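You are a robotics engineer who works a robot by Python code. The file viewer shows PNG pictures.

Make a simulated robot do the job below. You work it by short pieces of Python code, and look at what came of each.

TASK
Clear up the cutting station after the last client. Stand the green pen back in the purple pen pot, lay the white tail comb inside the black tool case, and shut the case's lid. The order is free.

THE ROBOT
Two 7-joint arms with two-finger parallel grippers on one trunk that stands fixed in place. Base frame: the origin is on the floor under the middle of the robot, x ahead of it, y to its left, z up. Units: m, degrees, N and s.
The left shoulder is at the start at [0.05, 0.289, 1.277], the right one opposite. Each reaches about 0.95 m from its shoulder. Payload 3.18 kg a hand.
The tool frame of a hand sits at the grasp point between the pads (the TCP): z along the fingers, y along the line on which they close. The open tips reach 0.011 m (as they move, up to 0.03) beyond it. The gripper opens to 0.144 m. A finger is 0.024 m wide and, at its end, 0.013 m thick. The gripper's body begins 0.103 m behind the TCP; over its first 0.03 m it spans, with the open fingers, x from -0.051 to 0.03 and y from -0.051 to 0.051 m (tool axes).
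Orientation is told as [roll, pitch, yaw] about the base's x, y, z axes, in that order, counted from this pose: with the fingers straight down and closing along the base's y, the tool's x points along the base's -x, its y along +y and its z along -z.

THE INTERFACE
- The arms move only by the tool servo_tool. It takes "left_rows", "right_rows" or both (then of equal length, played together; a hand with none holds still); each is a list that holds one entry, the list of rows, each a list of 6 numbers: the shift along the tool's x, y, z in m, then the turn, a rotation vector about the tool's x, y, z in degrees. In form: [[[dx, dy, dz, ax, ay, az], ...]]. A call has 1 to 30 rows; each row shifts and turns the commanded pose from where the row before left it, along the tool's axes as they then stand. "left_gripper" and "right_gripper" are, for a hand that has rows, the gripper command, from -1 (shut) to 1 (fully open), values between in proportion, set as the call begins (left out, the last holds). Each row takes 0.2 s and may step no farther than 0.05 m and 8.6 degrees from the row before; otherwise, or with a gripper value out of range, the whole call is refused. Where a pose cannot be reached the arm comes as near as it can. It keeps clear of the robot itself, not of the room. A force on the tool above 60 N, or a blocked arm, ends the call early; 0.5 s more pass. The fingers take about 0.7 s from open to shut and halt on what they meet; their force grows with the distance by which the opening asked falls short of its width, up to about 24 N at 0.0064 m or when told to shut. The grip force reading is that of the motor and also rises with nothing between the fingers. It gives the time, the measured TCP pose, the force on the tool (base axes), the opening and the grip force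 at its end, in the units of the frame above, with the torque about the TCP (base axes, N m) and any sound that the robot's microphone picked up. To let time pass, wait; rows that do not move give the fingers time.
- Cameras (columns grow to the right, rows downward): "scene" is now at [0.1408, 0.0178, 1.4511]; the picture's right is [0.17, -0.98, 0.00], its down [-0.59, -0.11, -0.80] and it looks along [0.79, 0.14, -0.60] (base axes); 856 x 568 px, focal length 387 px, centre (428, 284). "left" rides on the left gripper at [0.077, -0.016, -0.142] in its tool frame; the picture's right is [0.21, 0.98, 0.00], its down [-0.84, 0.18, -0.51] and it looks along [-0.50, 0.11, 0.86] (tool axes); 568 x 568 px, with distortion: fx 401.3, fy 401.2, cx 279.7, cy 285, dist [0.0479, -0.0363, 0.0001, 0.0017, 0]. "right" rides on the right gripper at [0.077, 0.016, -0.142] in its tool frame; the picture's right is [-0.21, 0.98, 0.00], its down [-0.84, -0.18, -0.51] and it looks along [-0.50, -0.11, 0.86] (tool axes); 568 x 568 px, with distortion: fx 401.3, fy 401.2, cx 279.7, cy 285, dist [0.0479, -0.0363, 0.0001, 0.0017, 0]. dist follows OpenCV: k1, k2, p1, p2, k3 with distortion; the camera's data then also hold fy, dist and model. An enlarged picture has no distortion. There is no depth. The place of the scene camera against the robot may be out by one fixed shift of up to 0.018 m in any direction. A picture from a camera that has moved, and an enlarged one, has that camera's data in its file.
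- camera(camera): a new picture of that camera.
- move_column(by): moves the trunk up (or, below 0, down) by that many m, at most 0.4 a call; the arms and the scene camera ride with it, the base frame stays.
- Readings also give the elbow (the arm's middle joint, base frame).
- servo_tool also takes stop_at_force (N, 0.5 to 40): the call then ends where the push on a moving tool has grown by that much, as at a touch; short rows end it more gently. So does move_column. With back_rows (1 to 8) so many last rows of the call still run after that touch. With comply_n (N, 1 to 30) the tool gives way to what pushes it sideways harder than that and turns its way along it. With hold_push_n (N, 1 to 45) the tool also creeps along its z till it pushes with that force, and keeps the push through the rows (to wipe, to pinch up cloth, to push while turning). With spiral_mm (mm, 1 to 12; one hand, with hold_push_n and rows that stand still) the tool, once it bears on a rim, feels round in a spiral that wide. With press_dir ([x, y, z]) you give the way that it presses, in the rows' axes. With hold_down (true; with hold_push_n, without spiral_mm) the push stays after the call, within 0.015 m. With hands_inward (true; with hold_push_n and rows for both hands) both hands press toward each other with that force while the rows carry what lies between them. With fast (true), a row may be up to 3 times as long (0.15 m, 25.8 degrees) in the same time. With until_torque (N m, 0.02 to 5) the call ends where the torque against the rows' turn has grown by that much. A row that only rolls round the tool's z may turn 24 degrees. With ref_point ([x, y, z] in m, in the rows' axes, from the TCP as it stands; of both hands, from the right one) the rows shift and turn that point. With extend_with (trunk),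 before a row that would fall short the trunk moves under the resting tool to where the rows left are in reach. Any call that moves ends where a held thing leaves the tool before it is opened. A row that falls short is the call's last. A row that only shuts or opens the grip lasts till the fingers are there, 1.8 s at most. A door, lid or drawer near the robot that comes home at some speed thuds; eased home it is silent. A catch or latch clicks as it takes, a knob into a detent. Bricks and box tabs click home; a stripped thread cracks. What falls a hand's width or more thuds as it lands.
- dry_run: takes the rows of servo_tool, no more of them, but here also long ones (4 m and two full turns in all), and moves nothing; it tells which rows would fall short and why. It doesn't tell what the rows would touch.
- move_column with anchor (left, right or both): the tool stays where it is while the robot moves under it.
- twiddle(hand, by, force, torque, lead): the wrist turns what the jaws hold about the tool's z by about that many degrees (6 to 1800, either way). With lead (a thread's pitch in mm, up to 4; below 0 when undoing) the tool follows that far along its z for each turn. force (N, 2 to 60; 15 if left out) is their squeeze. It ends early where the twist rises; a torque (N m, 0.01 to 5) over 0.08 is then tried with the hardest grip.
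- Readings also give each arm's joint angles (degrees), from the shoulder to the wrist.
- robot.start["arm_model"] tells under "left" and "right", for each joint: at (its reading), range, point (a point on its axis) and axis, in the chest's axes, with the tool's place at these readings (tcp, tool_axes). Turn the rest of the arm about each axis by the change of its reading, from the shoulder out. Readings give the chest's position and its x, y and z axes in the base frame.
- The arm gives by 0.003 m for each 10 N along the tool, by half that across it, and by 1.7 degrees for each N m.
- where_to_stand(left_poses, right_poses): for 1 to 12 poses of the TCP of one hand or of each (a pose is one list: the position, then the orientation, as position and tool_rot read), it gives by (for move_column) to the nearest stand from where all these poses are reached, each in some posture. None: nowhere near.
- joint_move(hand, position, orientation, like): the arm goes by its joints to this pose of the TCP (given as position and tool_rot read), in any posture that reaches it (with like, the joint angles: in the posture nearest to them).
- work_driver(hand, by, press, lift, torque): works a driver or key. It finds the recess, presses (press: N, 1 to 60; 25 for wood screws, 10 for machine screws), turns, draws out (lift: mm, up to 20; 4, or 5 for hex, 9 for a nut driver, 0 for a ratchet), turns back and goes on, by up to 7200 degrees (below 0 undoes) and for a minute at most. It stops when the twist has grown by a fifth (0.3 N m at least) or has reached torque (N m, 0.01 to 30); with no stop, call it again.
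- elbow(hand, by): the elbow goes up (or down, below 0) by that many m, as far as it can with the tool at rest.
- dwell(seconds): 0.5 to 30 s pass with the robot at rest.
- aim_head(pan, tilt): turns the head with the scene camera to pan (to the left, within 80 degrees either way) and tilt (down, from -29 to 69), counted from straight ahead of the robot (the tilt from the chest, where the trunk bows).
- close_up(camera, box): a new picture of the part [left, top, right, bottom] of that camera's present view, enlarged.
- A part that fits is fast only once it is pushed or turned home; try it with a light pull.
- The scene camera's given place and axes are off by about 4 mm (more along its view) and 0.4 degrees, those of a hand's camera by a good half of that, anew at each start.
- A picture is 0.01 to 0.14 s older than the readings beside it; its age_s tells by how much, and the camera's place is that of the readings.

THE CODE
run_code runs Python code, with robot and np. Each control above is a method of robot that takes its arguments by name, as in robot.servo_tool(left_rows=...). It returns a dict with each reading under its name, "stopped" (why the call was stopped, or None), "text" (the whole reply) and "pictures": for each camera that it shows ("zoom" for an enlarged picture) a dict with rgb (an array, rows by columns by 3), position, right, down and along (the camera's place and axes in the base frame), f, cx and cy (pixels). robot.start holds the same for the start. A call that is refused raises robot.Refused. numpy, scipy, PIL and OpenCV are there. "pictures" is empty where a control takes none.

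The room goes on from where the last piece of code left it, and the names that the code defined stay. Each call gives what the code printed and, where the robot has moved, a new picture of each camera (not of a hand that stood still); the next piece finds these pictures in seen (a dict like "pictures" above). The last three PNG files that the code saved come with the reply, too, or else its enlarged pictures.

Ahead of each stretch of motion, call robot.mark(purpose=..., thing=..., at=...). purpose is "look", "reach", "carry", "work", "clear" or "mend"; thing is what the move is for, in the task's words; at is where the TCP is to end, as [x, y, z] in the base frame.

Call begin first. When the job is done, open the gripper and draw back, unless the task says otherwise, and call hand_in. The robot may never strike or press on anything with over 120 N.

Request:
begin()

```text
The code runs in /workdir/runs/start0.
clock: 0.0
left_position: [0.3398, 0.3602, 1.5169]
left_tool_rot: [-0.1, -0.2, 0.0]
left_ft_force: [-0.7, 0.3, 0.6]
left_torque: [0.0, -0.05, 0.0]
left_opening: 0.1439
left_grip_force: 0.0
left_joint angles: [0.1, 146.7, 35.9, 80.6, -100.0, 159.5, 136.2]
left_elbow: [0.0759, 0.4759, 1.5916]
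right_position: [0.3428, -0.0005, 1.4155]
right_tool_rot: [0.0, 0.1, -0.1]
right_ft_force: [1.1, -0.4, 1.2]
right_torque: [-0.03, -0.03, 0.02]
right_opening: 0.1435
right_grip_force: 0.1
right_joint angles: [141.2, 9.1, -87.5, 83.1, -87.4, 131.0, -145.8]
right_elbow: [0.2795, -0.3173, 1.5607]
trunk travel left (down, up): [-0.357, 0.013]
chest position: [0.0297, 0.0007, 1.2775]
chest axes: [[1.0, -0.0002, -0.0004], [0.0002, 1.0, 0.0], [0.0004, 0.0, 1.0]]
head pan, tilt: [10.0, 37.1]
at 0 s; pictures: scene, right, left
```

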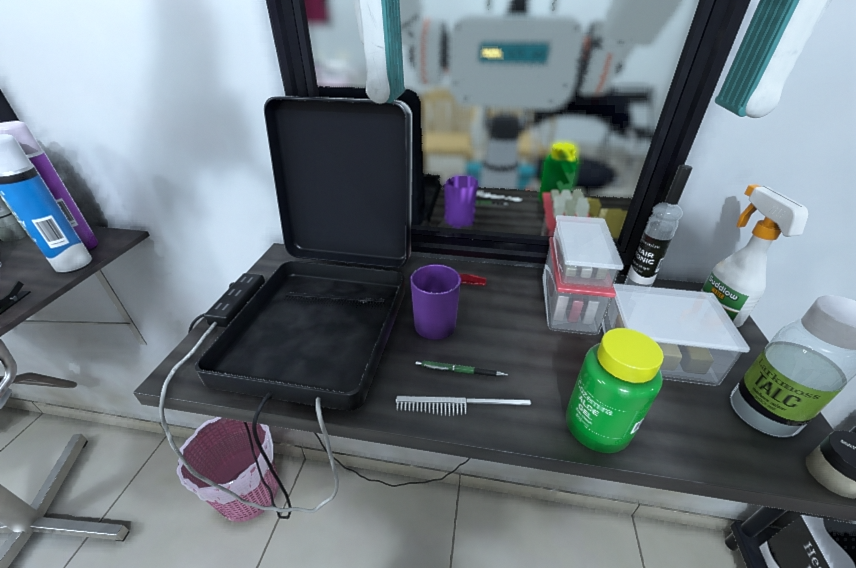

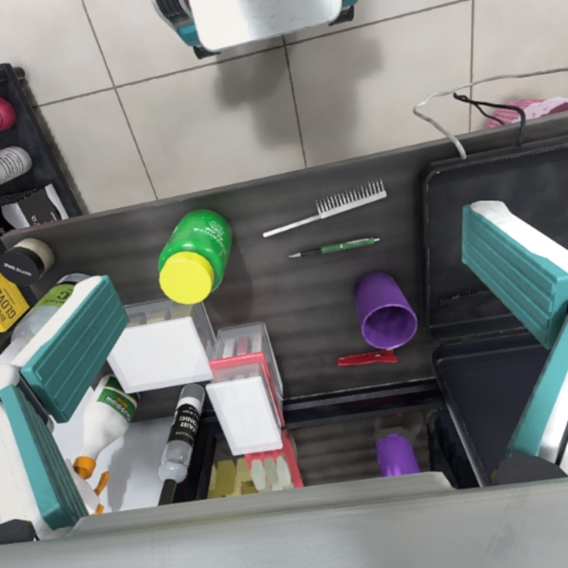

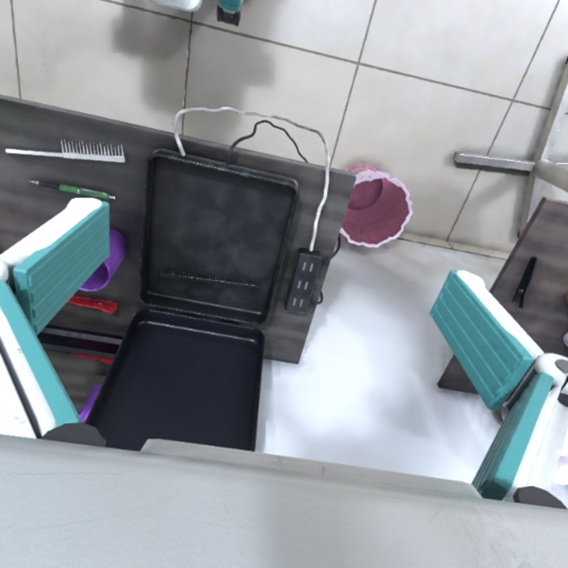

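```python
import json
s=robot.start
print({k:v for k,v in s.items() if k not in('pictures','text')})
for k,p in s['pictures'].items():
    print(k,{a:b for a,b in p.items() if a!='rgb'})
from PIL import Image
Z={}
def zoom(cam,box,name):
    r=robot.close_up(camera=cam,box=box)
    p=r['pictures']['zoom']; Z[name]=p
    Image.fromarray(p['rgb']).save(name+'.png')
    print(name,p['rgb'].shape,{a:b for a,b in p.items() if a!='rgb'})
    return p
zoom('scene',[370,250,570,440],'s1');zoom('scene',[150,220,450,460],'s2');zoom('scene',[220,70,480,300],'s3');
```

```text
{'stopped': None, 'clock': 0.0, 'left_position': [0.3398, 0.3602, 1.5169], 'left_tool_rot': [-0.1, -0.2, 0.0], 'left_ft_force': [-0.7, 0.3, 0.6], 'left_torque': [0.0, -0.05, 0.0], 'left_opening': 0.1439, 'left_grip_force': 0.0, 'left_joint angles': [0.1, 146.7, 35.9, 80.6, -100.0, 159.5, 136.2], 'left_elbow': [0.0759, 0.4759, 1.5916], 'right_position': [0.3428, -0.0005, 1.4155], 'right_tool_rot': [0.0, 0.1, -0.1], 'right_ft_force': [1.1, -0.4, 1.2], 'right_torque': [-0.03, -0.03, 0.02], 'right_opening': 0.1435, 'right_grip_force': 0.1, 'right_joint angles': [141.2, 9.1, -87.5, 83.1, -87.4, 131.0, -145.8], 'right_elbow': [0.2795, -0.3173, 1.5607], 'trunk travel left (down, up)': [-0.357, 0.013], 'chest position': [0.0297, 0.0007, 1.2775], 'chest axes': [[1.0, -0.0002, -0.0004], [0.0002, 1.0, 0.0], [0.0004, 0.0, 1.0]], 'head pan, tilt': [10.0, 37.1], 'arm_model': {'left': {'at': [0.06, 146.67, 35.88, 80.65, -100.0, 159.5, 136.2], 'range': [[-66.0, 170.0], [-23.0, 147.0], [-147.0, 147.0], [2.0, 144.0], [-164.0, 164.0], [-164.0, 164.0], [-172.0, 172.0]], 'point': [[0.02, 0.2156, 0.0], [0.02, 0.2886, 0.0], [0.0199, 0.3486, 0.0912], [0.045, 0.4732, 0.3142], [0.1268, 0.4503, 0.3872], [0.3094, 0.3603, 0.491], [0.3095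, 0.3602, 0.436]], 'axis': [[0.0, -1.0, 0.0], [1.0, 0.0, 0.0011], [0.0009, -0.5494, -0.8356], [0.5865, 0.677, -0.4446], [-0.799, 0.3939, -0.4543], [-0.6008, 0.6253, 0.4979], [-0.0018, 0.0019, 1.0]], 'slides': [False, False, False, False, False, False, False], 'tcp': [0.3098, 0.3599, 0.24], 'tool_axes': [[-1.0, -0.0009, -0.0018], [-0.0009, 1.0, -0.0019], [0.0018, -0.0019, -1.0]]}, 'right': {'at': [141.24, 9.14, -87.48, 83.14, -87.38, 130.96, -145.79], 'range': [[-66.0, 170.0], [-23.0, 147.0], [-147.0, 147.0], [2.0, 144.0], [-164.0, 164.0], [-164.0, 164.0], [-172.0, 172.0]], 'point': [[0.02, -0.2156, 0.0], [0.02, -0.2886, 0.0], [0.0875, -0.3059, 0.0841], [0.247, -0.3155, 0.285], [0.2809, -0.2209, 0.3343], [0.3124, -0.0015, 0.3896], [0.3125, -0.0014, 0.3346]], 'axis': [[0.0, -1.0, 0.0], [0.7798, 0.0, -0.626], [0.6181, -0.1588, 0.7699], [-0.7834, -0.0435, 0.62], [0.1383, 0.9604, 0.2421], [-0.486, 0.7168, -0.5], [0.0005, 0.0006, -1.0]], 'slides': [False, False, False, False, False, False, False], 'tcp': [0.3126, -0.0013, 0.1386], 'tool_axes': [[-1.0, 0.0008, -0.0006], [0.0008, 1.0, 0.0006], [0.0005, 0.0006, -1.0]]}}}
scene {'position': array([0.1408, 0.0178, 1.4511]), 'right': array([ 0.1742, -0.9847,  0.    ]), 'down': array([-0.5939, -0.1051, -0.7976]), 'along': array([ 0.7855,  0.139 , -0.6031]), 'f': 387.4, 'cx': 428.0, 'cy': 284.0, 'age_s': 0.031}
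right {'position': array([0.2659, 0.0149, 1.5574]), 'right': array([0.2094, 0.9779, 0.0012]), 'down': array([ 0.8416, -0.1809,  0.5088]), 'along': array([ 0.4977, -0.1055, -0.8609]), 'f': 401.3, 'cx': 279.7, 'cy': 285.0, 'fy': 401.2, 'dist': array([ 0.0479, -0.0363,  0.0001,  0.0017,  0.    ]), 'model': 'radial', 'age_s': 0.041}
left {'position': array([0.2629, 0.3435, 1.6595]), 'right': array([-0.2099,  0.9777, -0.0016]), 'down': array([0.8419, 0.1816, 0.5083]), 'along': array([ 0.4972,  0.1054, -0.8612]), 'f': 401.3, 'cx': 279.7, 'cy': 285.0, 'fy': 401.2, 'dist': array([ 0.0479, -0.0363,  0.0001,  0.0017,  0.    ]), 'model': 'radial', 'age_s': 0.028}
s1 (568, 856, 3) {'position': array([0.1408, 0.0178, 1.4511]), 'right': array([ 0.1744, -0.9847,  0.    ]), 'down': array([-0.5939, -0.1052, -0.7976]), 'along': array([ 0.7854,  0.1391, -0.6031]), 'f': 1158.1, 'cx': 302.4, 'cy': 101.6, 'age_s': 0.046}
s2 (568, 856, 3) {'position': array([0.1408, 0.0178, 1.4511]), 'right': array([ 0.1744, -0.9847,  0.    ]), 'down': array([-0.5939, -0.1052, -0.7976]), 'along': array([ 0.7854,  0.1391, -0.6031]), 'f': 916.8, 'cx': 730.9, 'cy': 151.5, 'age_s': 0.046}
s3 (568, 856, 3) {'position': array([0.1408, 0.0178, 1.4511]), 'right': array([ 0.1744, -0.9847,  0.    ]), 'down': array([-0.5939, -0.1052, -0.7976]), 'along': array([ 0.7854,  0.1391, -0.6031]), 'f': 956.7, 'cx': 620.6, 'cy': 528.5, 'age_s': 0.046}
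at 3 s; pictures: s1.png, s2.png, s3.png
```

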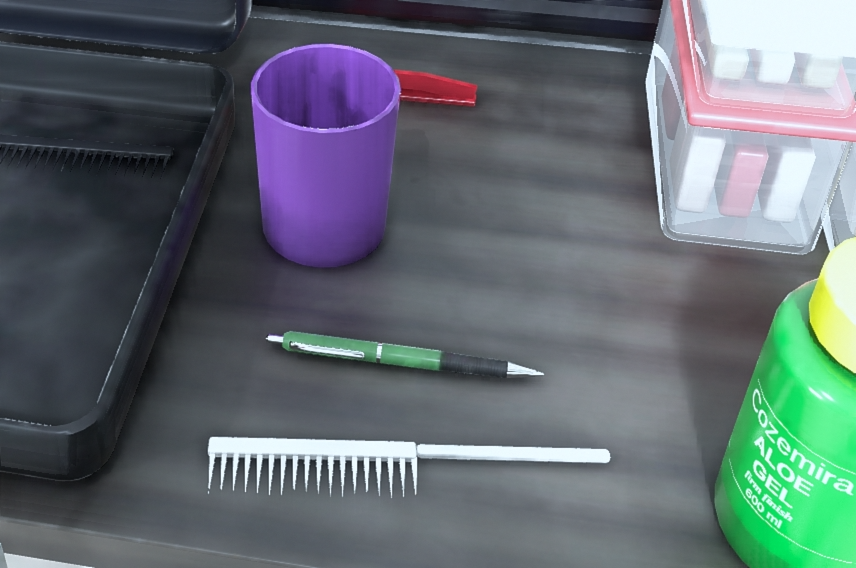

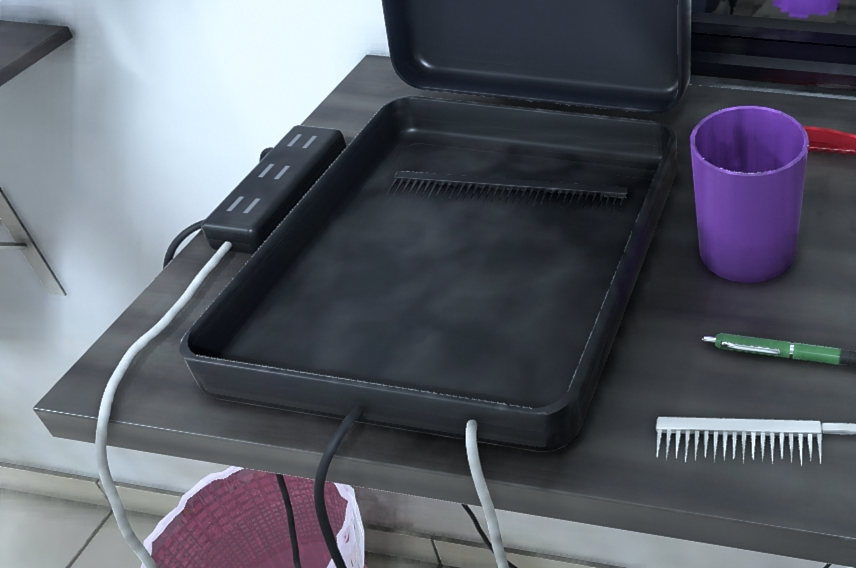

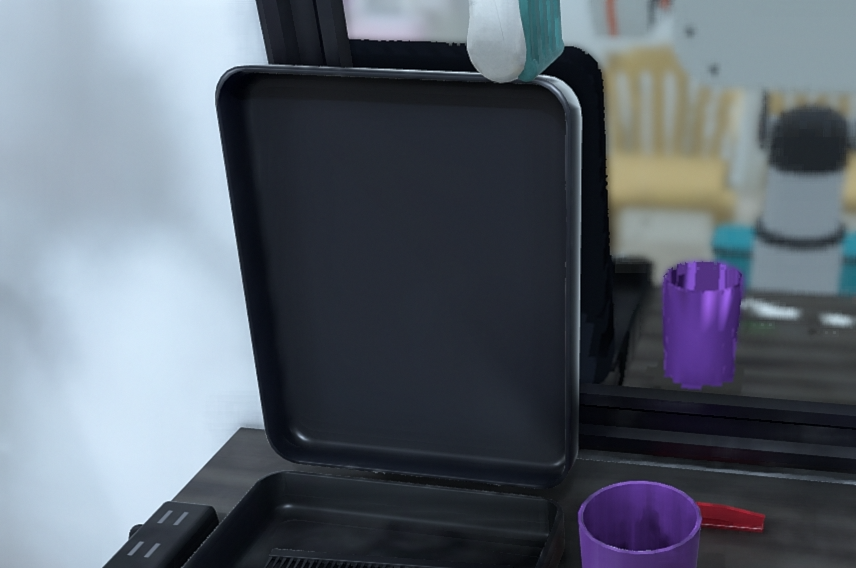

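```python
zoom('right',[245,165,435,355],'r1');zoom('left',[0,120,180,300],'l1');zoom('left',[60,130,380,450],'l2');
```

```text
r1 (568, 568, 3) {'position': array([0.2659, 0.0149, 1.5574]), 'right': array([0.2092, 0.9779, 0.0012]), 'down': array([ 0.8417, -0.1808,  0.5087]), 'along': array([ 0.4977, -0.1054, -0.8609]), 'f': 1202.9, 'cx': 105.0, 'cy': 358.4, 'age_s': 0.023}
l1 (568, 568, 3) {'position': array([0.2628, 0.3435, 1.6595]), 'right': array([-0.21  ,  0.9777, -0.0016]), 'down': array([0.8419, 0.1817, 0.5083]), 'along': array([ 0.4972,  0.1054, -0.8612]), 'f': 1276.1, 'cx': 881.3, 'cy': 520.4, 'age_s': 0.044}
l2 (568, 568, 3) {'position': array([0.2628, 0.3435, 1.6595]), 'right': array([-0.21  ,  0.9777, -0.0016]), 'down': array([0.8419, 0.1817, 0.5083]), 'along': array([ 0.4972,  0.1054, -0.8612]), 'f': 717.1, 'cx': 389.4, 'cy': 275.1, 'age_s': 0.044}
at 3 s; pictures: r1.png, l1.png, l2.png
```

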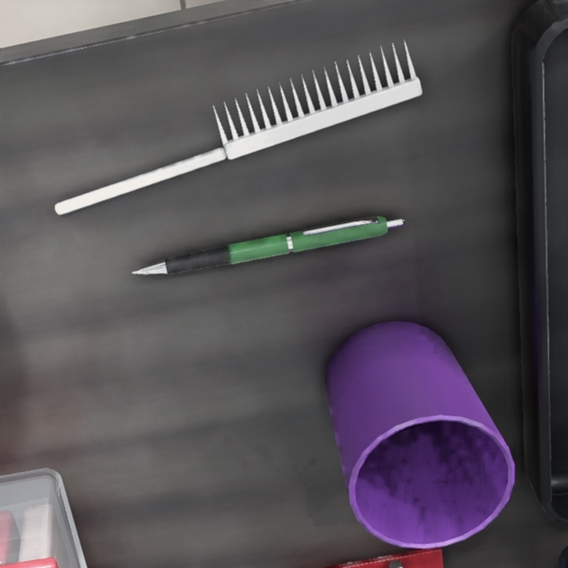

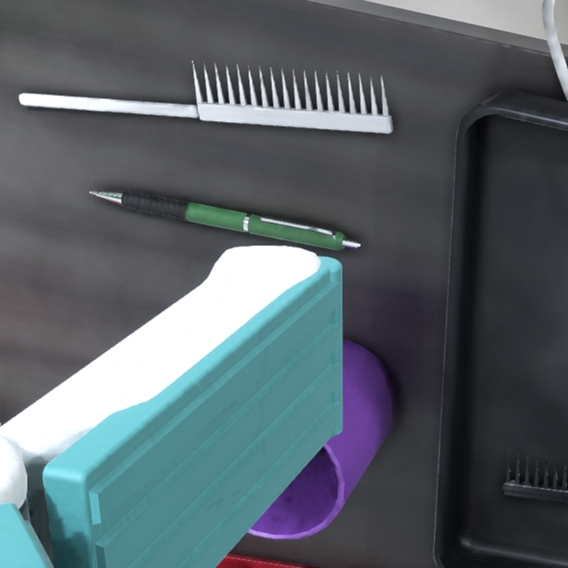

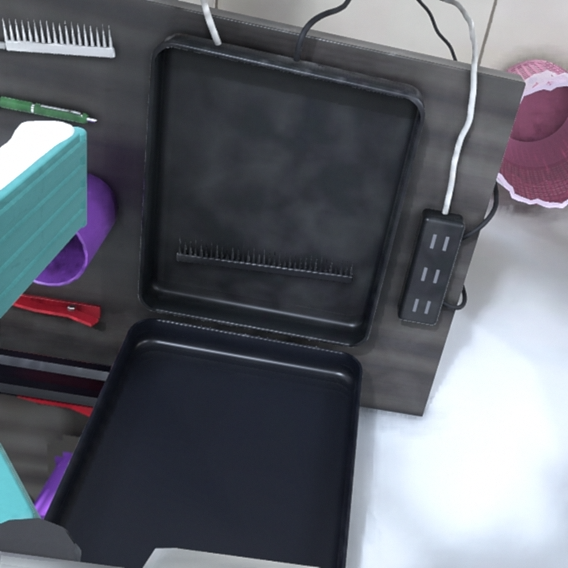

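```python
import cv2
from scipy.spatial.transform import Rotation as Rot, Slerp
def ray(p,u,v):
    if 'dist' in p and p.get('dist') is not None:
        K=np.array([[p['f'],0,p['cx']],[0,p.get('fy',p['f']),p['cy']],[0,0,1]])
        x,y=cv2.undistortPoints(np.array([[[u,v]]],float),K,np.array(p['dist']))[0,0]
    else:
        x=(u-p['cx'])/p['f'];y=(v-p['cy'])/p['f']
    d=np.array(p['along'])+x*np.array(p['right'])+y*np.array(p['down'])
    return np.array(p['position'],float),d/np.linalg.norm(d)
def proj(p,X):
    d=np.array(X,float)-p['position']
    c=np.array([d@p['right'],d@p['down'],d@p['along']])
    x,y=c[0]/c[2],c[1]/c[2]
    if p.get('dist') is not None:
        k1,k2,p1,p2,k3=p['dist'];r2=x*x+y*y;s=1+k1*r2+k2*r2*r2
        x,y=x*s+2*p1*x*y+p2*(r2+2*x*x),y*s+p1*(r2+2*y*y)+2*p2*x*y
    return np.array([p['cx']+p['f']*x,p['cy']+p['f']*y])
def tri(*obs,verbose=True):
    A=np.zeros((3,3));b=np.zeros(3);rs=[]
    for p,u,v in obs:
        if isinstance(p,str):p=Z[p]
        o,d=ray(p,u,v);M=np.eye(3)-np.outer(d,d);A+=M;b+=M@o;rs.append((o,M))
    X=np.linalg.solve(A,b)
    if verbose: print(X.round(4),[ (M@(X-o)*1000).round(1) for o,M in rs])
    return X
def onz(p,u,v,z):
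    if isinstance(p,str):p=Z[p]
    o,d=ray(p,u,v);return o+d*(z-o[2])/d[2]
pts={'pen tip':[('s1',544,374),('r1',132,273),('l1',89,192)],
'pen end':[('s1',266,338),('r1',404,222),('l1',360,246)],
'pen band':[('s1',379,352),('r1',290,242),('l1',246,223)],
'comb tail':[('s1',610,456),('r1',56,209),('l1',19,99)],
'tooth1':[('s1',416,495),('r1',213,104),('l1',193,60)],
'toothN':[('s1',208,494),('r1',405,39),('l1',381,75)],
}
for k,o in pts.items():
    print(k);tri(*o);tri(*o[1:])
```

```text
pen tip
[ 0.5473 -0.0333  0.9804] [array([ 0.4,  3.1, -0. ]), array([-2.8, -2.8, -1.2]), array([ 2.4, -0.3,  1.2])]
[ 0.5443 -0.0295  0.9873] [array([-2.3,  0.4, -1.2]), array([ 2.3, -0.4,  1.2])]
pen end
[0.5461 0.1111 0.9823] [array([1. , 2.1, 1.3]), array([-3.3, -2.5, -2.1]), array([2.3, 0.4, 0.8])]
[0.5433 0.1128 0.9901] [array([-2.6,  0.4, -1.2]), array([ 2.6, -0.4,  1.2])]
pen band
[0.5447 0.0513 0.9843] [array([0.8, 2.6, 0.9]), array([-2.8, -2.9, -1.6]), array([2. , 0.3, 0.7])]
[0.5417 0.054  0.9924] [array([-2.1,  0.3, -1. ]), array([ 2.1, -0.3,  1. ])]
comb tail
[ 0.5045 -0.0652  0.9777] [array([ 0.6,  3.4, -0.2]), array([-2.5, -3.2, -0.6]), array([ 1.9, -0.2,  0.8])]
[ 0.5018 -0.0607  0.9854] [array([-1.9,  0.3, -0.8]), array([ 1.9, -0.3,  0.8])]
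tooth1
[0.4656 0.0245 0.9784] [array([-0.1,  3.1, -0. ]), array([-2.3, -2.7, -0.9]), array([ 2.4, -0.4,  0.9])]
[0.4638 0.0274 0.984 ] [array([-2.3,  0.3, -0.8]), array([ 2.3, -0.3,  0.8])]
toothN
[0.4523 0.12   0.9775] [array([1.5, 2.3, 1.4]), array([-3.2, -3.2, -1.6]), array([1.7, 0.9, 0.2])]
[0.4504 0.1219 0.9869] [array([-2.3,  0.2, -0.7]), array([ 2.3, -0.2,  0.7])]
at 3 s; pictures: none, as the robot has not moved
```

```python
def zoomb(cam,box,name,g=0.55):
    p=zoom(cam,box,name)
    Image.fromarray((255*(p['rgb']/255.)**g).astype(np.uint8)).save(name+'.png');return p
zoomb('right',[370,280,568,500],'r2');zoomb('scene',[255,225,435,325],'s4');zoomb('scene',[250,70,440,170],'s5');
```

```text
r2 (568, 568, 3) {'position': array([0.2659, 0.0149, 1.5574]), 'right': array([0.2092, 0.9779, 0.0012]), 'down': array([ 0.8417, -0.1808,  0.5087]), 'along': array([ 0.4977, -0.1054, -0.8609]), 'f': 1049.0, 'cx': -175.5, 'cy': 12.8, 'age_s': 0.023}
s4 (568, 856, 3) {'position': array([0.1408, 0.0178, 1.4511]), 'right': array([ 0.1744, -0.9847,  0.    ]), 'down': array([-0.5939, -0.1052, -0.7976]), 'along': array([ 0.7854,  0.1391, -0.6031]), 'f': 1842.2, 'cx': 822.7, 'cy': 326.8, 'age_s': 0.046}
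s5 (568, 856, 3) {'position': array([0.1408, 0.0178, 1.4511]), 'right': array([ 0.1744, -0.9847,  0.    ]), 'down': array([-0.5939, -0.1052, -0.7976]), 'along': array([ 0.7854,  0.1391, -0.6031]), 'f': 1745.2, 'cx': 801.9, 'cy': 1022.9, 'age_s': 0.046}
at 3 s; pictures: r2.png, s4.png, s5.png
```

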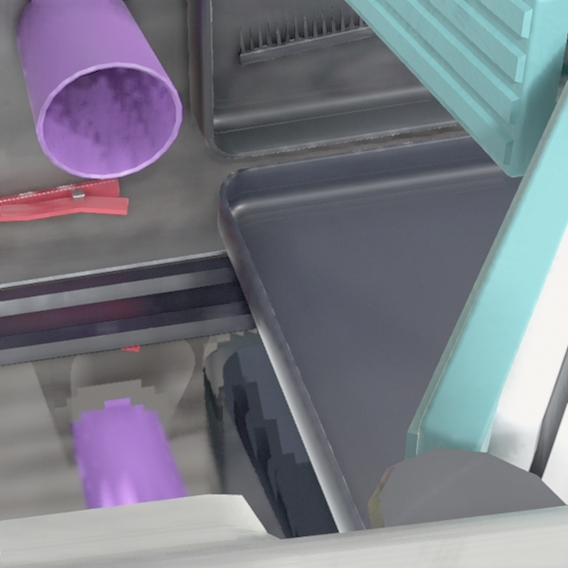

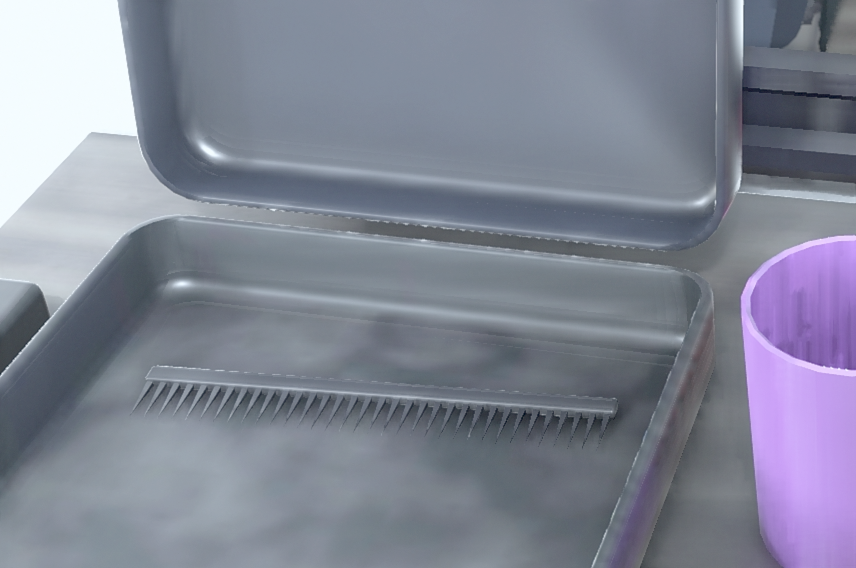

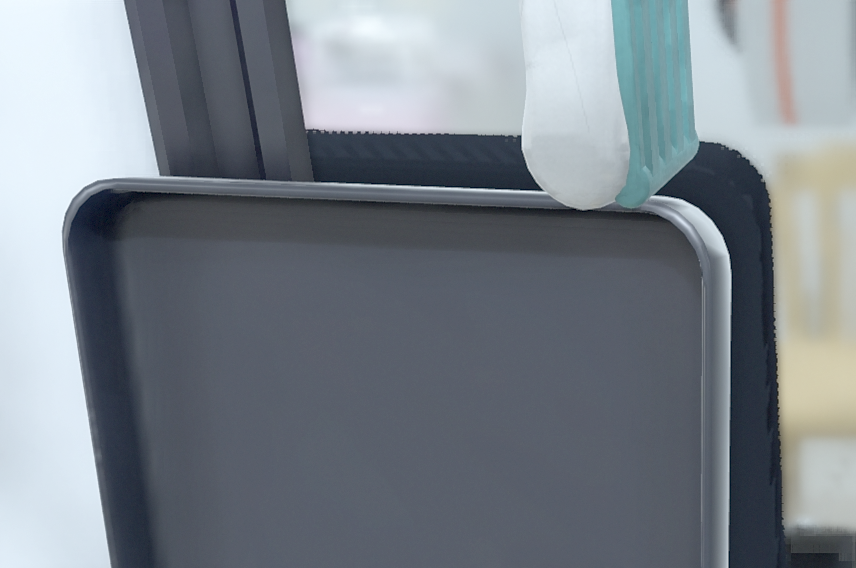

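```python
zoomb('left',[100,250,300,450],'l3');zoomb('left',[130,120,320,310],'l4');zoomb('right',[400,110,568,290],'r3');
```

```text
l3 (568, 568, 3) {'position': array([0.2628, 0.3435, 1.6595]), 'right': array([-0.21  ,  0.9777, -0.0016]), 'down': array([0.8419, 0.1817, 0.5083]), 'along': array([ 0.4972,  0.1054, -0.8612]), 'f': 1145.9, 'cx': 510.0, 'cy': 99.9, 'age_s': 0.044}
l4 (568, 568, 3) {'position': array([0.2628, 0.3435, 1.6595]), 'right': array([-0.21  ,  0.9777, -0.0016]), 'down': array([0.8419, 0.1817, 0.5083]), 'along': array([ 0.4972,  0.1054, -0.8612]), 'f': 1203.9, 'cx': 447.1, 'cy': 492.2, 'age_s': 0.044}
r3 (568, 568, 3) {'position': array([0.2659, 0.0149, 1.5574]), 'right': array([0.2092, 0.9779, 0.0012]), 'down': array([ 0.8417, -0.1808,  0.5087]), 'along': array([ 0.4977, -0.1054, -0.8609]), 'f': 1280.1, 'cx': -339.3, 'cy': 552.1, 'age_s': 0.023}
at 3 s; pictures: l3.png, l4.png, r3.png
```

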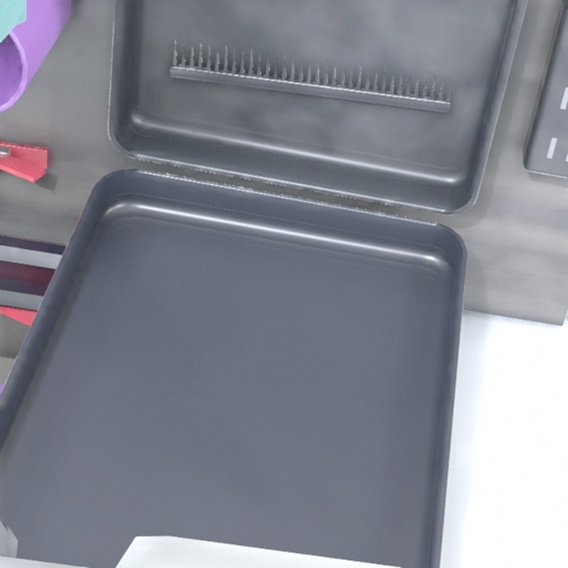

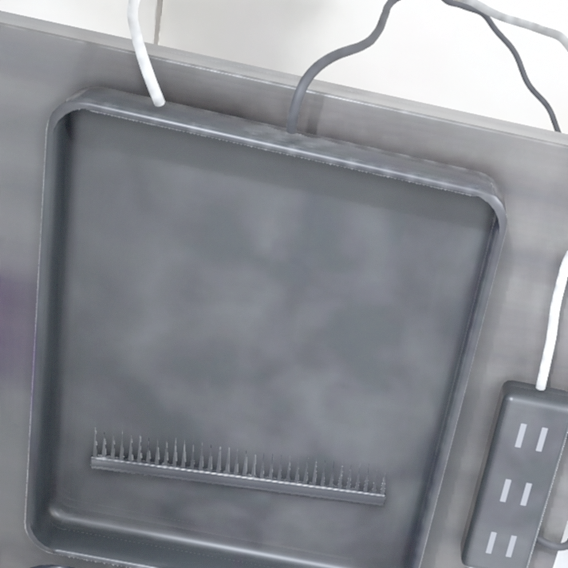

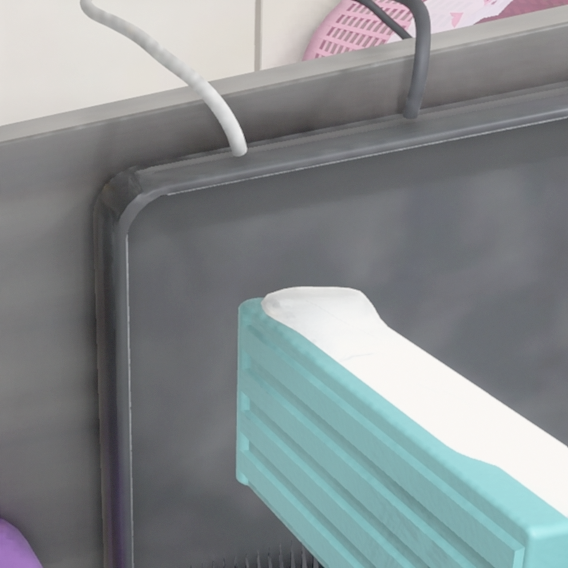

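```python
pts.update({'bcombR':[('s4',617,403),('r2',241,60),('l3',170,74)],
'bcombL':[('s4',150,370),('l3',451,108)],
'whitecable':[('s2',472,424),('r3',240,152),('l4',160,103)],
'blackcable':[('s2',356,412),('r3',412,115),('l4',293,130)],
'tablecornerBL':[('s4',91,132),('l3',562,324)],
'tablecornerFL':[('s2',34,408),('l2',524,81)],
})
for k in list(pts)[6:]:
    print(k);o=pts[k];tri(*o)
    if len(o)>2:tri(*o[1:])
# rim at several z
for z in(1.01,1.02,1.03):
    print(z)
    print(' left: front rim',onz('l4',160,120,z).round(3),onz('l4',440,185,z).round(3),'right rim',onz('l4',46,150,z).round(3),onz('l4',27,500,z).round(3),'left rim',onz('l4',503,250,z).round(3),onz('l4',425,550,z).round(3),'back',onz('l3',150,160,z).round(3),onz('l3',430,210,z).round(3))
    print(' scene: front rim',onz('s2',470,404,z).round(3),onz('s2',220,364,z).round(3),'right rim',onz('s2',585,370,z).round(3),onz('s2',668,160,z).round(3),'left rim',onz('s2',195,322,z).round(3),onz('s2',375,113,z).round(3),'back',onz('s4',650,263,z).round(3),onz('s4',200,217,z).round(3))
for z in(1.07,1.08,1.09,1.10):
    print(z,[onz('s1',*q,z).round(3) for q in[(251,88),(400,88),(325,44),(325,133)]],[onz('r1',*q,z).round(3) for q in[(349,490),(514,474),(432,416),(432,548)]])
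```

```text
bcombR
[0.6811 0.1982 0.9891] [array([0.4, 2.2, 1.3]), array([-2.6, -2.3, -2.6]), array([2.1, 0.1, 1.3])]
[0.6772 0.1991 0.996 ] [array([-2.3,  0.5, -1.5]), array([ 2.3, -0.5,  1.5])]
bcombL
[0.6659 0.387  0.9887] [array([-0.8,  0.6, -0.4]), array([ 0.8, -0.6,  0.4])]
whitecable
[0.4405 0.2251 1.0047] [array([1.3, 1.6, 1.6]), array([-3.3, -2.4, -2. ]), array([1.9, 0.8, 0.4])]
[0.4392 0.2254 1.0123] [array([-2.5,  0.2, -0.7]), array([ 2.5, -0.2,  0.7])]
blackcable
[0.44   0.2967 1.0019] [array([2.6, 0.5, 2. ]), array([-4.1, -1.9, -2.3]), array([1.5, 1.4, 0.3])]
[0.4392 0.2955 1.01  ] [array([-2.8,  0.3, -0.8]), array([ 2.8, -0.3,  0.8])]
tablecornerBL
[0.8445 0.5079 0.9815] [array([-0.7,  0.6, -0.5]), array([ 0.7, -0.6,  0.5])]
tablecornerFL
[0.4186 0.5067 0.9803] [array([ 0.5, -0.2,  0.1]), array([-0.5,  0.2, -0.1])]
1.01
 left: front rim [0.446 0.226 1.01 ] [0.449 0.378 1.01 ] right rim [0.475 0.168 1.01 ] [0.699 0.166 1.01 ] left rim [0.477 0.421 1.01 ] [0.683 0.418 1.01 ] back [0.736 0.194 1.01 ] [0.737 0.387 1.01 ]
 scene: front rim [0.448 0.227 1.01 ] [0.449 0.389 1.01 ] right rim [0.483 0.168 1.01 ] [0.696 0.166 1.01 ] left rim [0.477 0.426 1.01 ] [0.716 0.425 1.01 ] back [0.746 0.198 1.01 ] [0.746 0.397 1.01 ]
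1.02
 left: front rim [0.443 0.228 1.02 ] [0.446 0.378 1.02 ] right rim [0.471 0.17  1.02 ] [0.692 0.169 1.02 ] left rim [0.474 0.419 1.02 ] [0.677 0.417 1.02 ] back [0.728 0.196 1.02 ] [0.729 0.386 1.02 ]
 scene: front rim [0.441 0.222 1.02 ] [0.442 0.381 1.02 ] right rim [0.476 0.165 1.02 ] [0.683 0.163 1.02 ] left rim [0.47  0.417 1.02 ] [0.703 0.416 1.02 ] back [0.732 0.194 1.02 ] [0.732 0.389 1.02 ]
1.03
 left: front rim [0.44 0.23 1.03] [0.443 0.377 1.03 ] right rim [0.468 0.173 1.03 ] [0.686 0.171 1.03 ] left rim [0.471 0.418 1.03 ] [0.67  0.416 1.03 ] back [0.721 0.198 1.03 ] [0.722 0.386 1.03 ]
 scene: front rim [0.434 0.218 1.03 ] [0.435 0.372 1.03 ] right rim [0.468 0.162 1.03 ] [0.67 0.16 1.03] left rim [0.462 0.407 1.03 ] [0.69  0.406 1.03 ] back [0.719 0.19  1.03 ] [0.718 0.38  1.03 ]
1.07 [array([0.644, 0.136, 1.07 ]), array([0.659, 0.055, 1.07 ]), array([0.694, 0.102, 1.07 ]), array([0.612, 0.089, 1.07 ])] [array([0.649, 0.059, 1.07 ]), array([0.656, 0.141, 1.07 ]), array([0.613, 0.103, 1.07 ]), array([0.695, 0.097, 1.07 ])]
1.08 [array([0.631, 0.133, 1.08 ]), array([0.645, 0.054, 1.08 ]), array([0.68, 0.1 , 1.08]), array([0.6  , 0.087, 1.08 ])] [array([0.641, 0.058, 1.08 ]), array([0.648, 0.138, 1.08 ]), array([0.606, 0.102, 1.08 ]), array([0.686, 0.096, 1.08 ])]
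1.09 [array([0.618, 0.13 , 1.09 ]), array([0.632, 0.053, 1.09 ]), array([0.665, 0.098, 1.09 ]), array([0.587, 0.085, 1.09 ])] [array([0.633, 0.057, 1.09 ]), array([0.64 , 0.136, 1.09 ]), array([0.598, 0.1  , 1.09 ]), array([0.678, 0.094, 1.09 ])]
1.1 [array([0.605, 0.127, 1.1  ]), array([0.618, 0.052, 1.1  ]), array([0.651, 0.096, 1.1  ]), array([0.575, 0.084, 1.1  ])] [array([0.625, 0.056, 1.1  ]), array([0.632, 0.133, 1.1  ]), array([0.591, 0.098, 1.1  ]), array([0.669, 0.092, 1.1  ])]
at 3 s; pictures: none, as the robot has not moved
```

```python
def ony(p,u,v,y):
    if isinstance(p,str):p=Z[p]
    o,d=ray(p,u,v);return o+d*(y-o[1])/d[1]
def onx(p,u,v,x):
    if isinstance(p,str):p=Z[p]
    o,d=ray(p,u,v);return o+d*(x-o[0])/d[0]
print('left edge',[ony(*q,0.421).round(3) for q in[('s5',63,235),('s5',107,560),('s4',119,0),('s4',140,150)]])
print('right edge rim',[ony(*q,0.167).round(3) for q in[('s5',706,280),('s5',705,560),('s4',721,5),('s4',720,195)]])
print('right edge back',[ony(*q,0.169).round(3) for q in[('s5',731,280),('s5',729,560),('s4',744,5),('s4',741,170)]])
print('R cam right edge',[ony(*q,0.169).round(3) for q in[('r2',220,215),('r2',338,525)]])
print('L cam right edge',[ony(*q,0.168).round(3) for q in[('l3',90,200),('l3',0,390)]])
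print('L cam left edge',[ony(*q,0.419).round(3) for q in[('l3',466,265),('l3',441,560)]])
print('mirror base',onz('s4',800,195,0.98),onz('r2',100,272,0.98))
zoomb('scene',[380,70,520,280],'s6');
```

```text
left edge [array([0.795, 0.421, 1.289]), array([0.771, 0.421, 1.169]), array([0.763, 0.421, 1.102]), array([0.751, 0.421, 1.038])]
right edge rim [array([0.786, 0.167, 1.286]), array([0.769, 0.167, 1.188]), array([0.76 , 0.167, 1.124]), array([0.747, 0.167, 1.047])]
right edge back [array([0.837, 0.169, 1.273]), array([0.82 , 0.169, 1.167]), array([0.809, 0.169, 1.1  ]), array([0.794, 0.169, 1.029])]
R cam right edge [array([0.764, 0.169, 1.043]), array([0.813, 0.169, 1.227])]
L cam right edge [array([0.742, 0.168, 1.055]), array([0.76 , 0.168, 1.207])]
L cam left edge [array([0.766, 0.419, 1.027]), array([0.799, 0.419, 1.244])]
mirror base [0.85322001 0.15477259 0.98      ] [0.86351696 0.09877521 0.98      ]
s6 (568, 856, 3) {'position': array([0.1408, 0.0178, 1.4511]), 'right': array([ 0.1744, -0.9847,  0.    ]), 'down': array([-0.5939, -0.1052, -0.7976]), 'along': array([ 0.7854,  0.1391, -0.6031]), 'f': 1047.8, 'cx': 368.5, 'cy': 578.8, 'age_s': 0.046}
at 3 s; pictures: s6.png
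```

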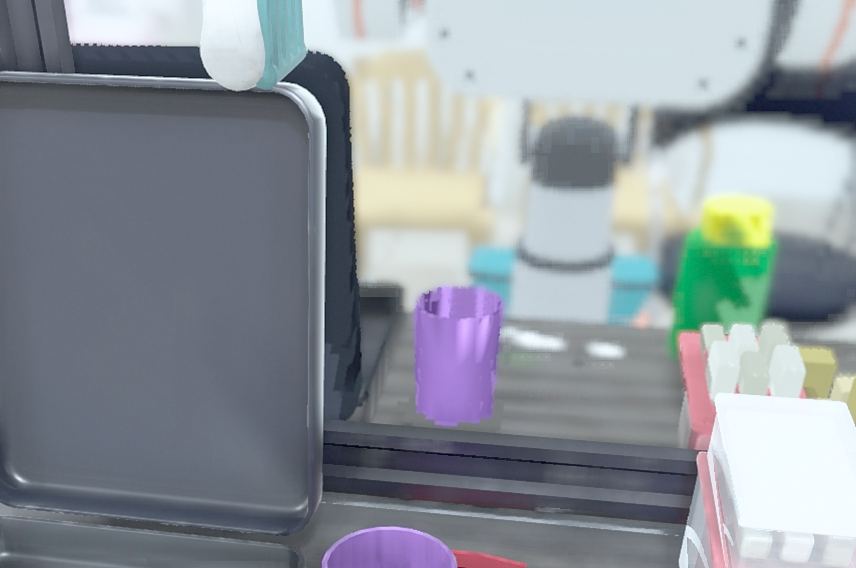

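```python
R0=np.diag([-1.,1,-1])
def rpy2R(r): return Rot.from_euler('xyz',r,degrees=True).as_matrix()@R0
def R2rpy(R): return Rot.from_matrix(R@R0).as_euler('xyz',degrees=True)
def Rzx(z,x):
    z=np.array(z,float);z/=np.linalg.norm(z);x=np.array(x,float);x-=z*(x@z);x/=np.linalg.norm(x)
    return np.c_[x,np.cross(z,x),z]
def Rzy(z,y):
    z=np.array(z,float);z/=np.linalg.norm(z);y=np.array(y,float);y-=z*(y@z);y/=np.linalg.norm(y)
    return np.c_[np.cross(y,z),y,z]
ST={k:v for k,v in robot.start.items()}
def pose(h): return np.array(ST[h+'_position'],float),rpy2R(ST[h+'_tool_rot'])
def rows_of(start,poses):
    p,R=start;out=[]
    for q,Q in poses:
        out.append([float(v) for v in np.r_[R.T@(np.array(q)-p),Rot.from_matrix(R.T@Q).as_rotvec(degrees=True)]]);p,R=np.array(q),Q
    return out
def path(start,wps,v=0.035,w=7.0,smooth=0.25,ease=True):
    P=[start]+[(np.array(a,float),b) for a,b in wps]
    L=[max(np.linalg.norm(b[0]-a[0])/v,np.degrees(Rot.from_matrix(a[1].T@b[1]).magnitude())/w,1e-6) for a,b in zip(P,P[1:])]
    S=np.r_[0,np.cumsum(L)];T=S[-1]
    sl=Slerp(S,Rot.from_matrix([x[1] for x in P]));X=np.array([x[0] for x in P])
    f=lambda s:np.array([np.interp(s,S,X[:,i]) for i in range(3)]).T
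    ta=min(2.0,T) if ease else 0
    n=int(np.ceil(T+ta));t=np.linspace(0,n,n*20+1)
    vel=np.minimum(1,np.minimum(t,n-t)/ta) if ease else np.ones_like(t)
    c=np.r_[0,np.cumsum((vel[1:]+vel[:-1])/2)];ss=(c/c[-1]*T)[20::20]
    out=[];hw=smooth*min(L)*2 if len(L)>1 else 0
    for s in ss:
        s=min(s,T);k=min(hw,s,T-s);u=np.clip(np.linspace(s-k,s+k,9),0,T)
        out.append((f(u).mean(0),sl(u).mean().as_matrix()))
    return out
def dry(h,poses,start=None):
    r=robot.dry_run(**{h+'_rows':[rows_of(start or pose(h),poses)]});print(r['text']);return r
def show(r,hs=('left','right')):
    print('t',r.get('clock'),'stopped',r.get('stopped'))
    for h in hs: print(h,*[(k,r.get(h+'_'+k)) for k in('position','tool_rot','ft_force','torque','opening','grip_force','joint angles','elbow')])
    for k in r:
        if k not in robot.start: print(k,r[k])
def play(h,poses,grip=None,start=None,**kw):
    rows=rows_of(start or pose(h),poses)
    for i in range(0,len(rows),30):
        a={h+'_rows':[rows[i:i+30]]}
        if grip is not None and i==0:a[h+'_gripper']=grip
        r=robot.servo_tool(**a,**kw);ST.update(r)
        if r['stopped']:break
    show(r,(h,));return r
def gcmd(w): return float(2*w/0.144-1)
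sd=lambda a:np.sin(np.radians(a));cd=lambda a:np.cos(np.radians(a))
a=20
Rg=Rzx([0,-sd(a),-cd(a)],[0,1,0])
pg=np.array([0.545,0.082,0.985])-0.025*Rg[:,2]
for psi in(30,45,60):
    b=28
    Rp=Rzx([cd(b)*cd(psi),cd(b)*sd(psi),-sd(b)],[0,0,1])
    pp=np.array([0.65,0.098,1.10])-0.025*Rp[:,2]
    r=dry('right',[(pg-0.12*Rg[:,2],Rg),(pg,Rg),(pg+[0,0,0.1],Rg),(pp+[0,0,0.12],Rp),(pp,Rp)])
print({k:v for k,v in r.items() if k!='text'})
```

```text
right hand would fall short: row 1, 2, 3, 5 (row 1: the arm would meet the robot's body; short by 0.114 m and 27.0 degrees; another posture of the arm reaches the last pose; with extend_with the robot looks for a place from which the rows are in reach)
right hand would fall short: row 1, 2, 3 (row 1: the arm would meet the robot's body; short by 0.114 m and 27.0 degrees; another posture of the arm reaches the last pose; with extend_with the robot looks for a place from which the rows are in reach)
right hand would fall short: row 1, 2, 3 (row 1: the arm would meet the robot's body; short by 0.114 m and 27.0 degrees; another posture of the arm reaches the last pose; with extend_with the robot looks for a place from which the rows are in reach)
{'stopped': None, 'right hand would fall short': "row 1, 2, 3 (row 1: the arm would meet the robot's body; short by 0.114 m and 27.0 degrees; another posture of the arm reaches the last pose; with extend_with the robot looks for a place from which the rows are in reach)", 'pictures': {}}
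at 3 s; pictures: scene
```

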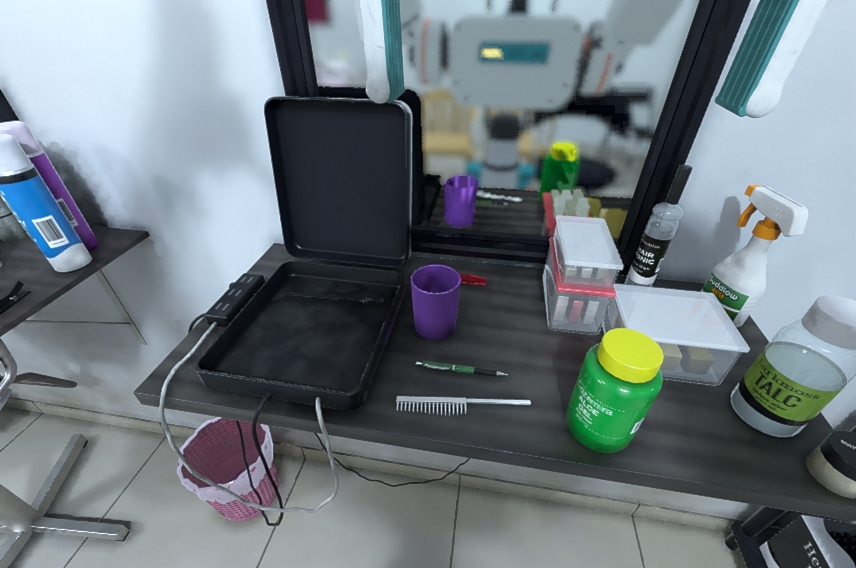

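```python
for h in('right','left'):
  for sx in(1,-1):
    for a in(-20,0,10,20,30):
        Rg=Rzx([0,-sd(a),-cd(a)],[0,sx,0])
        pg=np.array([0.545,0.082 if a>=0 else 0.0,0.985])-0.025*Rg[:,2]
        print(h,sx,a,end=' : ')
        dry(h,[(pg+[0,0,0.1],Rg),(pg,Rg)])
```

```text
right 1 -20 : every row is in reach
right 1 0 : every row is in reach
right 1 10 : every row is in reach
right 1 20 : right hand would fall short: row 1, 2 (row 1: the arm would meet the robot's body; short by 0.069 m and 16.0 degrees; no clear posture reaches the last pose from here; it does with the tool turned by [15.0, 0.0, 0.0] degrees about the base axes; with extend_with the robot looks for a place from which the rows are in reach)
right 1 30 : right hand would fall short: row 1, 2 (row 1: the arm would meet the robot's body; short by 0.138 m and 35.0 degrees; no clear posture reaches the last pose from here; it does with the tool turned by [30.0, 0.0, 0.0] degrees about the base axes; with extend_with the robot looks for a place from which the rows are in reach)
right -1 -20 : right hand would fall short: row 1, 2 (row 1: joint 7 at its end (1 is at the shoulder); short by 0.189 m and 48.0 degrees; another posture of the arm reaches the last pose; with extend_with the robot looks for a place from which the rows are in reach)
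right -1 0 : right hand would fall short: row 1, 2 (row 1: joint 7 at its end (1 is at the shoulder); short by 0.236 m and 56.0 degrees; another posture of the arm reaches the last pose; with extend_with the robot looks for a place from which the rows are in reach)
right -1 10 : right hand would fall short: row 1, 2 (row 1: joint 7 at its end (1 is at the shoulder); short by 0.251 m and 62.0 degrees; another posture of the arm reaches the last pose; with extend_with the robot looks for a place from which the rows are in reach)
right -1 20 : right hand would fall short: row 1, 2 (row 1: joint 7 at its end (1 is at the shoulder); short by 0.271 m and 65.0 degrees; no clear posture reaches the last pose from here; it does with the tool turned by [11.0, -10.0, 4.0] degrees about the base axes; with extend_with the robot looks for a place from which the rows are in reach)
right -1 30 : right hand would fall short: row 1, 2 (row 1: joint 7 at its end (1 is at the shoulder); short by 0.286 m and 70.0 degrees; no clear posture reaches the last pose from here; it does with the tool turned by [30.0, 0.0, 0.0] degrees about the base axes; with extend_with the robot looks for a place from which the rows are in reach)
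left 1 -20 : left hand would fall short: row 1, 2 (row 1: joint 2 at its end (1 is at the shoulder); short by 0.342 m and 55.0 degrees; another posture of the arm reaches the last pose; with extend_with the robot looks for a place from which the rows are in reach)
left 1 0 : left hand would fall short: row 1, 2 (row 1: joint 1, 2 at its end (1 is at the shoulder); short by 0.156 m and 27.0 degrees; another posture of the arm reaches the last pose; with extend_with the robot looks for a place from which the rows are in reach)
left 1 10 : left hand would fall short: row 1, 2 (row 1: joint 1, 2 at its end (1 is at the shoulder); short by 0.084 m and 14.0 degrees; another posture of the arm reaches the last pose; with extend_with the robot looks for a place from which the rows are in reach)
left 1 20 : left hand would fall short: row 1, 2 (row 1: joint 1, 2 at its end (1 is at the shoulder); short by 0.019 m and 3.0 degrees; another posture of the arm reaches the last pose; with extend_with the robot looks for a place from which the rows are in reach)
left 1 30 : left hand would fall short: row 2 (row 2: joint 1, 2 at its end (1 is at the shoulder); short by 0.037 m and 0.0 degrees; another posture of the arm reaches the last pose; with extend_with the robot looks for a place from which the rows are in reach)
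left -1 -20 : left hand would fall short: row 1, 2 (row 1: joint 6, 7 at its end (1 is at the shoulder); short by 0.498 m and 77.0 degrees; another posture of the arm reaches the last pose; with extend_with the robot looks for a place from which the rows are in reach)
left -1 0 : left hand would fall short: row 1, 2 (row 1: joint 6, 7 at its end (1 is at the shoulder); short by 0.445 m and 75.0 degrees; another posture of the arm reaches the last pose; with extend_with the robot looks for a place from which the rows are in reach)
left -1 10 : left hand would fall short: row 1, 2 (row 1: joint 6, 7 at its end (1 is at the shoulder); short by 0.443 m and 75.0 degrees; another posture of the arm reaches the last pose; with extend_with the robot looks for a place from which the rows are in reach)
left -1 20 : left hand would fall short: row 1, 2 (row 1: joint 6, 7 at its end (1 is at the shoulder); short by 0.441 m and 76.0 degrees; another posture of the arm reaches the last pose; with extend_with the robot looks for a place from which the rows are in reach)
left -1 30 : left hand would fall short: row 1, 2 (row 1: joint 6, 7 at its end (1 is at the shoulder); short by 0.439 m and 78.0 degrees; another posture of the arm reaches the last pose; with extend_with the robot looks for a place from which the rows are in reach)
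at 3 s; pictures: scene
```

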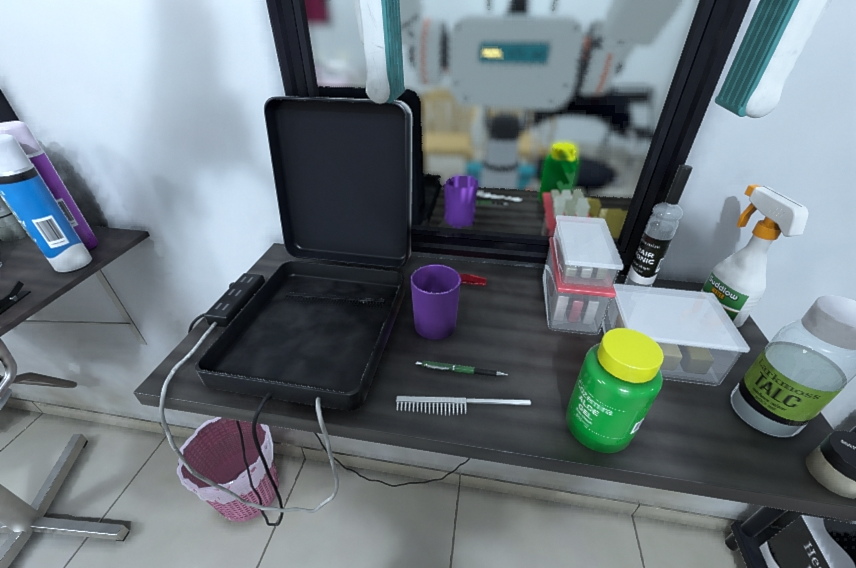

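```python
from scipy.optimize import least_squares
AM=robot.start['arm_model']
def fk(h,q,full=False):
    m=AM[h];R=np.eye(3);t=np.zeros(3);P=[]
    C=np.array(ST['chest axes']).T;c=np.array(ST['chest position'])
    for i in range(7):
        p=np.array(m['point'][i]);a=np.array(m['axis'][i]);a=a/np.linalg.norm(a)
        P.append(c+C@(R@p+t))
        Ri=cv2.Rodrigues(a*np.radians(q[i]-m['at'][i]))[0]
        t=t+R@(p-Ri@p);R=R@Ri
    p=c+C@(R@np.array(m['tcp'])+t);Q=C@R@np.array(m['tool_axes']).T
    return (p,Q,np.array(P)) if full else (p,Q)
def ik(h,p,R,q0,reg=2e-5,marg=3):
    rg=np.array(AM[h]['range'],float);q0=np.array(q0,float)
    def f(q):
        a,B=fk(h,q);return np.r_[a-p,0.2*cv2.Rodrigues(R.T@B)[0].ravel(),reg*(q-q0)]
    s=least_squares(f,np.clip(q0,rg[:,0]+marg+.1,rg[:,1]-marg-.1),bounds=(rg[:,0]+marg,rg[:,1]-marg),max_nfev=60)
    return s.x,np.linalg.norm(s.fun[:6])
np.set_printoptions(suppress=True,linewidth=200)
rng=np.random.default_rng(0)
def sols(h,p,R,n=25,k=6):
    rg=np.array(AM[h]['range'],float);qc=np.array(ST[h+'_joint angles']);out=[]
    for i in range(n):
        q,e=ik(h,p,R,rng.uniform(rg[:,0],rg[:,1]) if i else qc)
        if e<2e-3:out.append(q)
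    out.sort(key=lambda q:np.linalg.norm(q-qc))
    for q in out[:k]:print('  ',q.round(0),'d',np.linalg.norm(q-qc).round(0),'elbow',fk(h,q,1)[2][3].round(2),'wr',fk(h,q,1)[2][5].round(2))
    return out
for sx in(1,-1):
    print('left comb',sx);sols('left',np.array([0.49,0.03,1.1]),Rzx([0,0,-1],[0,sx,0]),k=10)
print('right pen');sols('right',np.array([0.545,0.082,1.01]),Rzx([0,0,-1],[0,1,0]));
```

```text
left comb 1
   [  79.   11.  -65.   96. -160.  149.  109.] d 199.0 elbow [0.41 0.33 1.22] wr [0.49 0.03 1.35]
   [ 141.   -7. -144.   96.  -38.   59.  122.] d 301.0 elbow [0.29 0.23 1.54] wr [0.49 0.03 1.35]
   [ 107.   15. -100.   96.  137. -101.   20.] d 430.0 elbow [0.39 0.35 1.38] wr [0.49 0.03 1.35]
   [  92.   15.  -81.   96.  136. -123.   34.] d 431.0 elbow [0.41 0.35 1.3 ] wr [0.49 0.03 1.35]
   [  76.    9.  -61.   96.  149. -161.   61.] d 452.0 elbow [0.41 0.32 1.2 ] wr [0.49 0.03 1.35]
left comb -1
   [  96.   15.  -85.   96. -124.  118.  -49.] d 279.0 elbow [0.41 0.36 1.31] wr [0.49 0.03 1.35]
   [  85.   13.  -72.   96. -146.  137.  -60.] d 279.0 elbow [0.41 0.34 1.25] wr [0.49 0.03 1.35]
   [ 134.    2. -133.   96.  158.  -67.  169.] d 432.0 elbow [0.33 0.28 1.51] wr [0.49 0.03 1.35]
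   [ 134.    2. -133.   96.  158.  -67.  169.] d 432.0 elbow [0.33 0.28 1.51] wr [0.49 0.03 1.35]
   [ 134.    2. -133.   96.  158.  -67.  169.] d 432.0 elbow [0.33 0.28 1.51] wr [0.49 0.03 1.35]
   [ 134.    2. -133.   96.  158.  -67.  169.] d 432.0 elbow [0.33 0.28 1.51] wr [0.49 0.03 1.35]
   [ 136.   -0. -135.   96.  161.  -65.  166.] d 435.0 elbow [0.32 0.27 1.52] wr [0.49 0.03 1.35]
   [ 103.   15.  -95.   96.  136. -106. -157.] d 507.0 elbow [0.4  0.36 1.36] wr [0.49 0.03 1.35]
right pen
   [  93.   -5.  -97.   67. -116.  102.  -50.] d 117.0 elbow [ 0.41 -0.23  1.29] wr [0.54 0.08 1.26]
   [  93.   -5.  -97.   67. -116.  102.  -50.] d 117.0 elbow [ 0.41 -0.23  1.29] wr [0.54 0.08 1.26]
   [  94.   -5.  -98.   67. -115.  101.  -50.] d 117.0 elbow [ 0.41 -0.23  1.3 ] wr [0.54 0.08 1.26]
   [ 110.  -11. -124.   67.  -76.   78.  -48.] d 125.0 elbow [ 0.39 -0.19  1.38] wr [0.54 0.08 1.26]
   [ 112.  -13. -129.   67.  -69.   75.  -49.] d 127.0 elbow [ 0.38 -0.18  1.39] wr [0.54 0.08 1.26]
   [ 120.  -20. -142.   67.  -47.   67.  -55.] d 136.0 elbow [ 0.35 -0.15  1.42] wr [0.54 0.08 1.26]
at 3 s; pictures: none, as the robot has not moved
```

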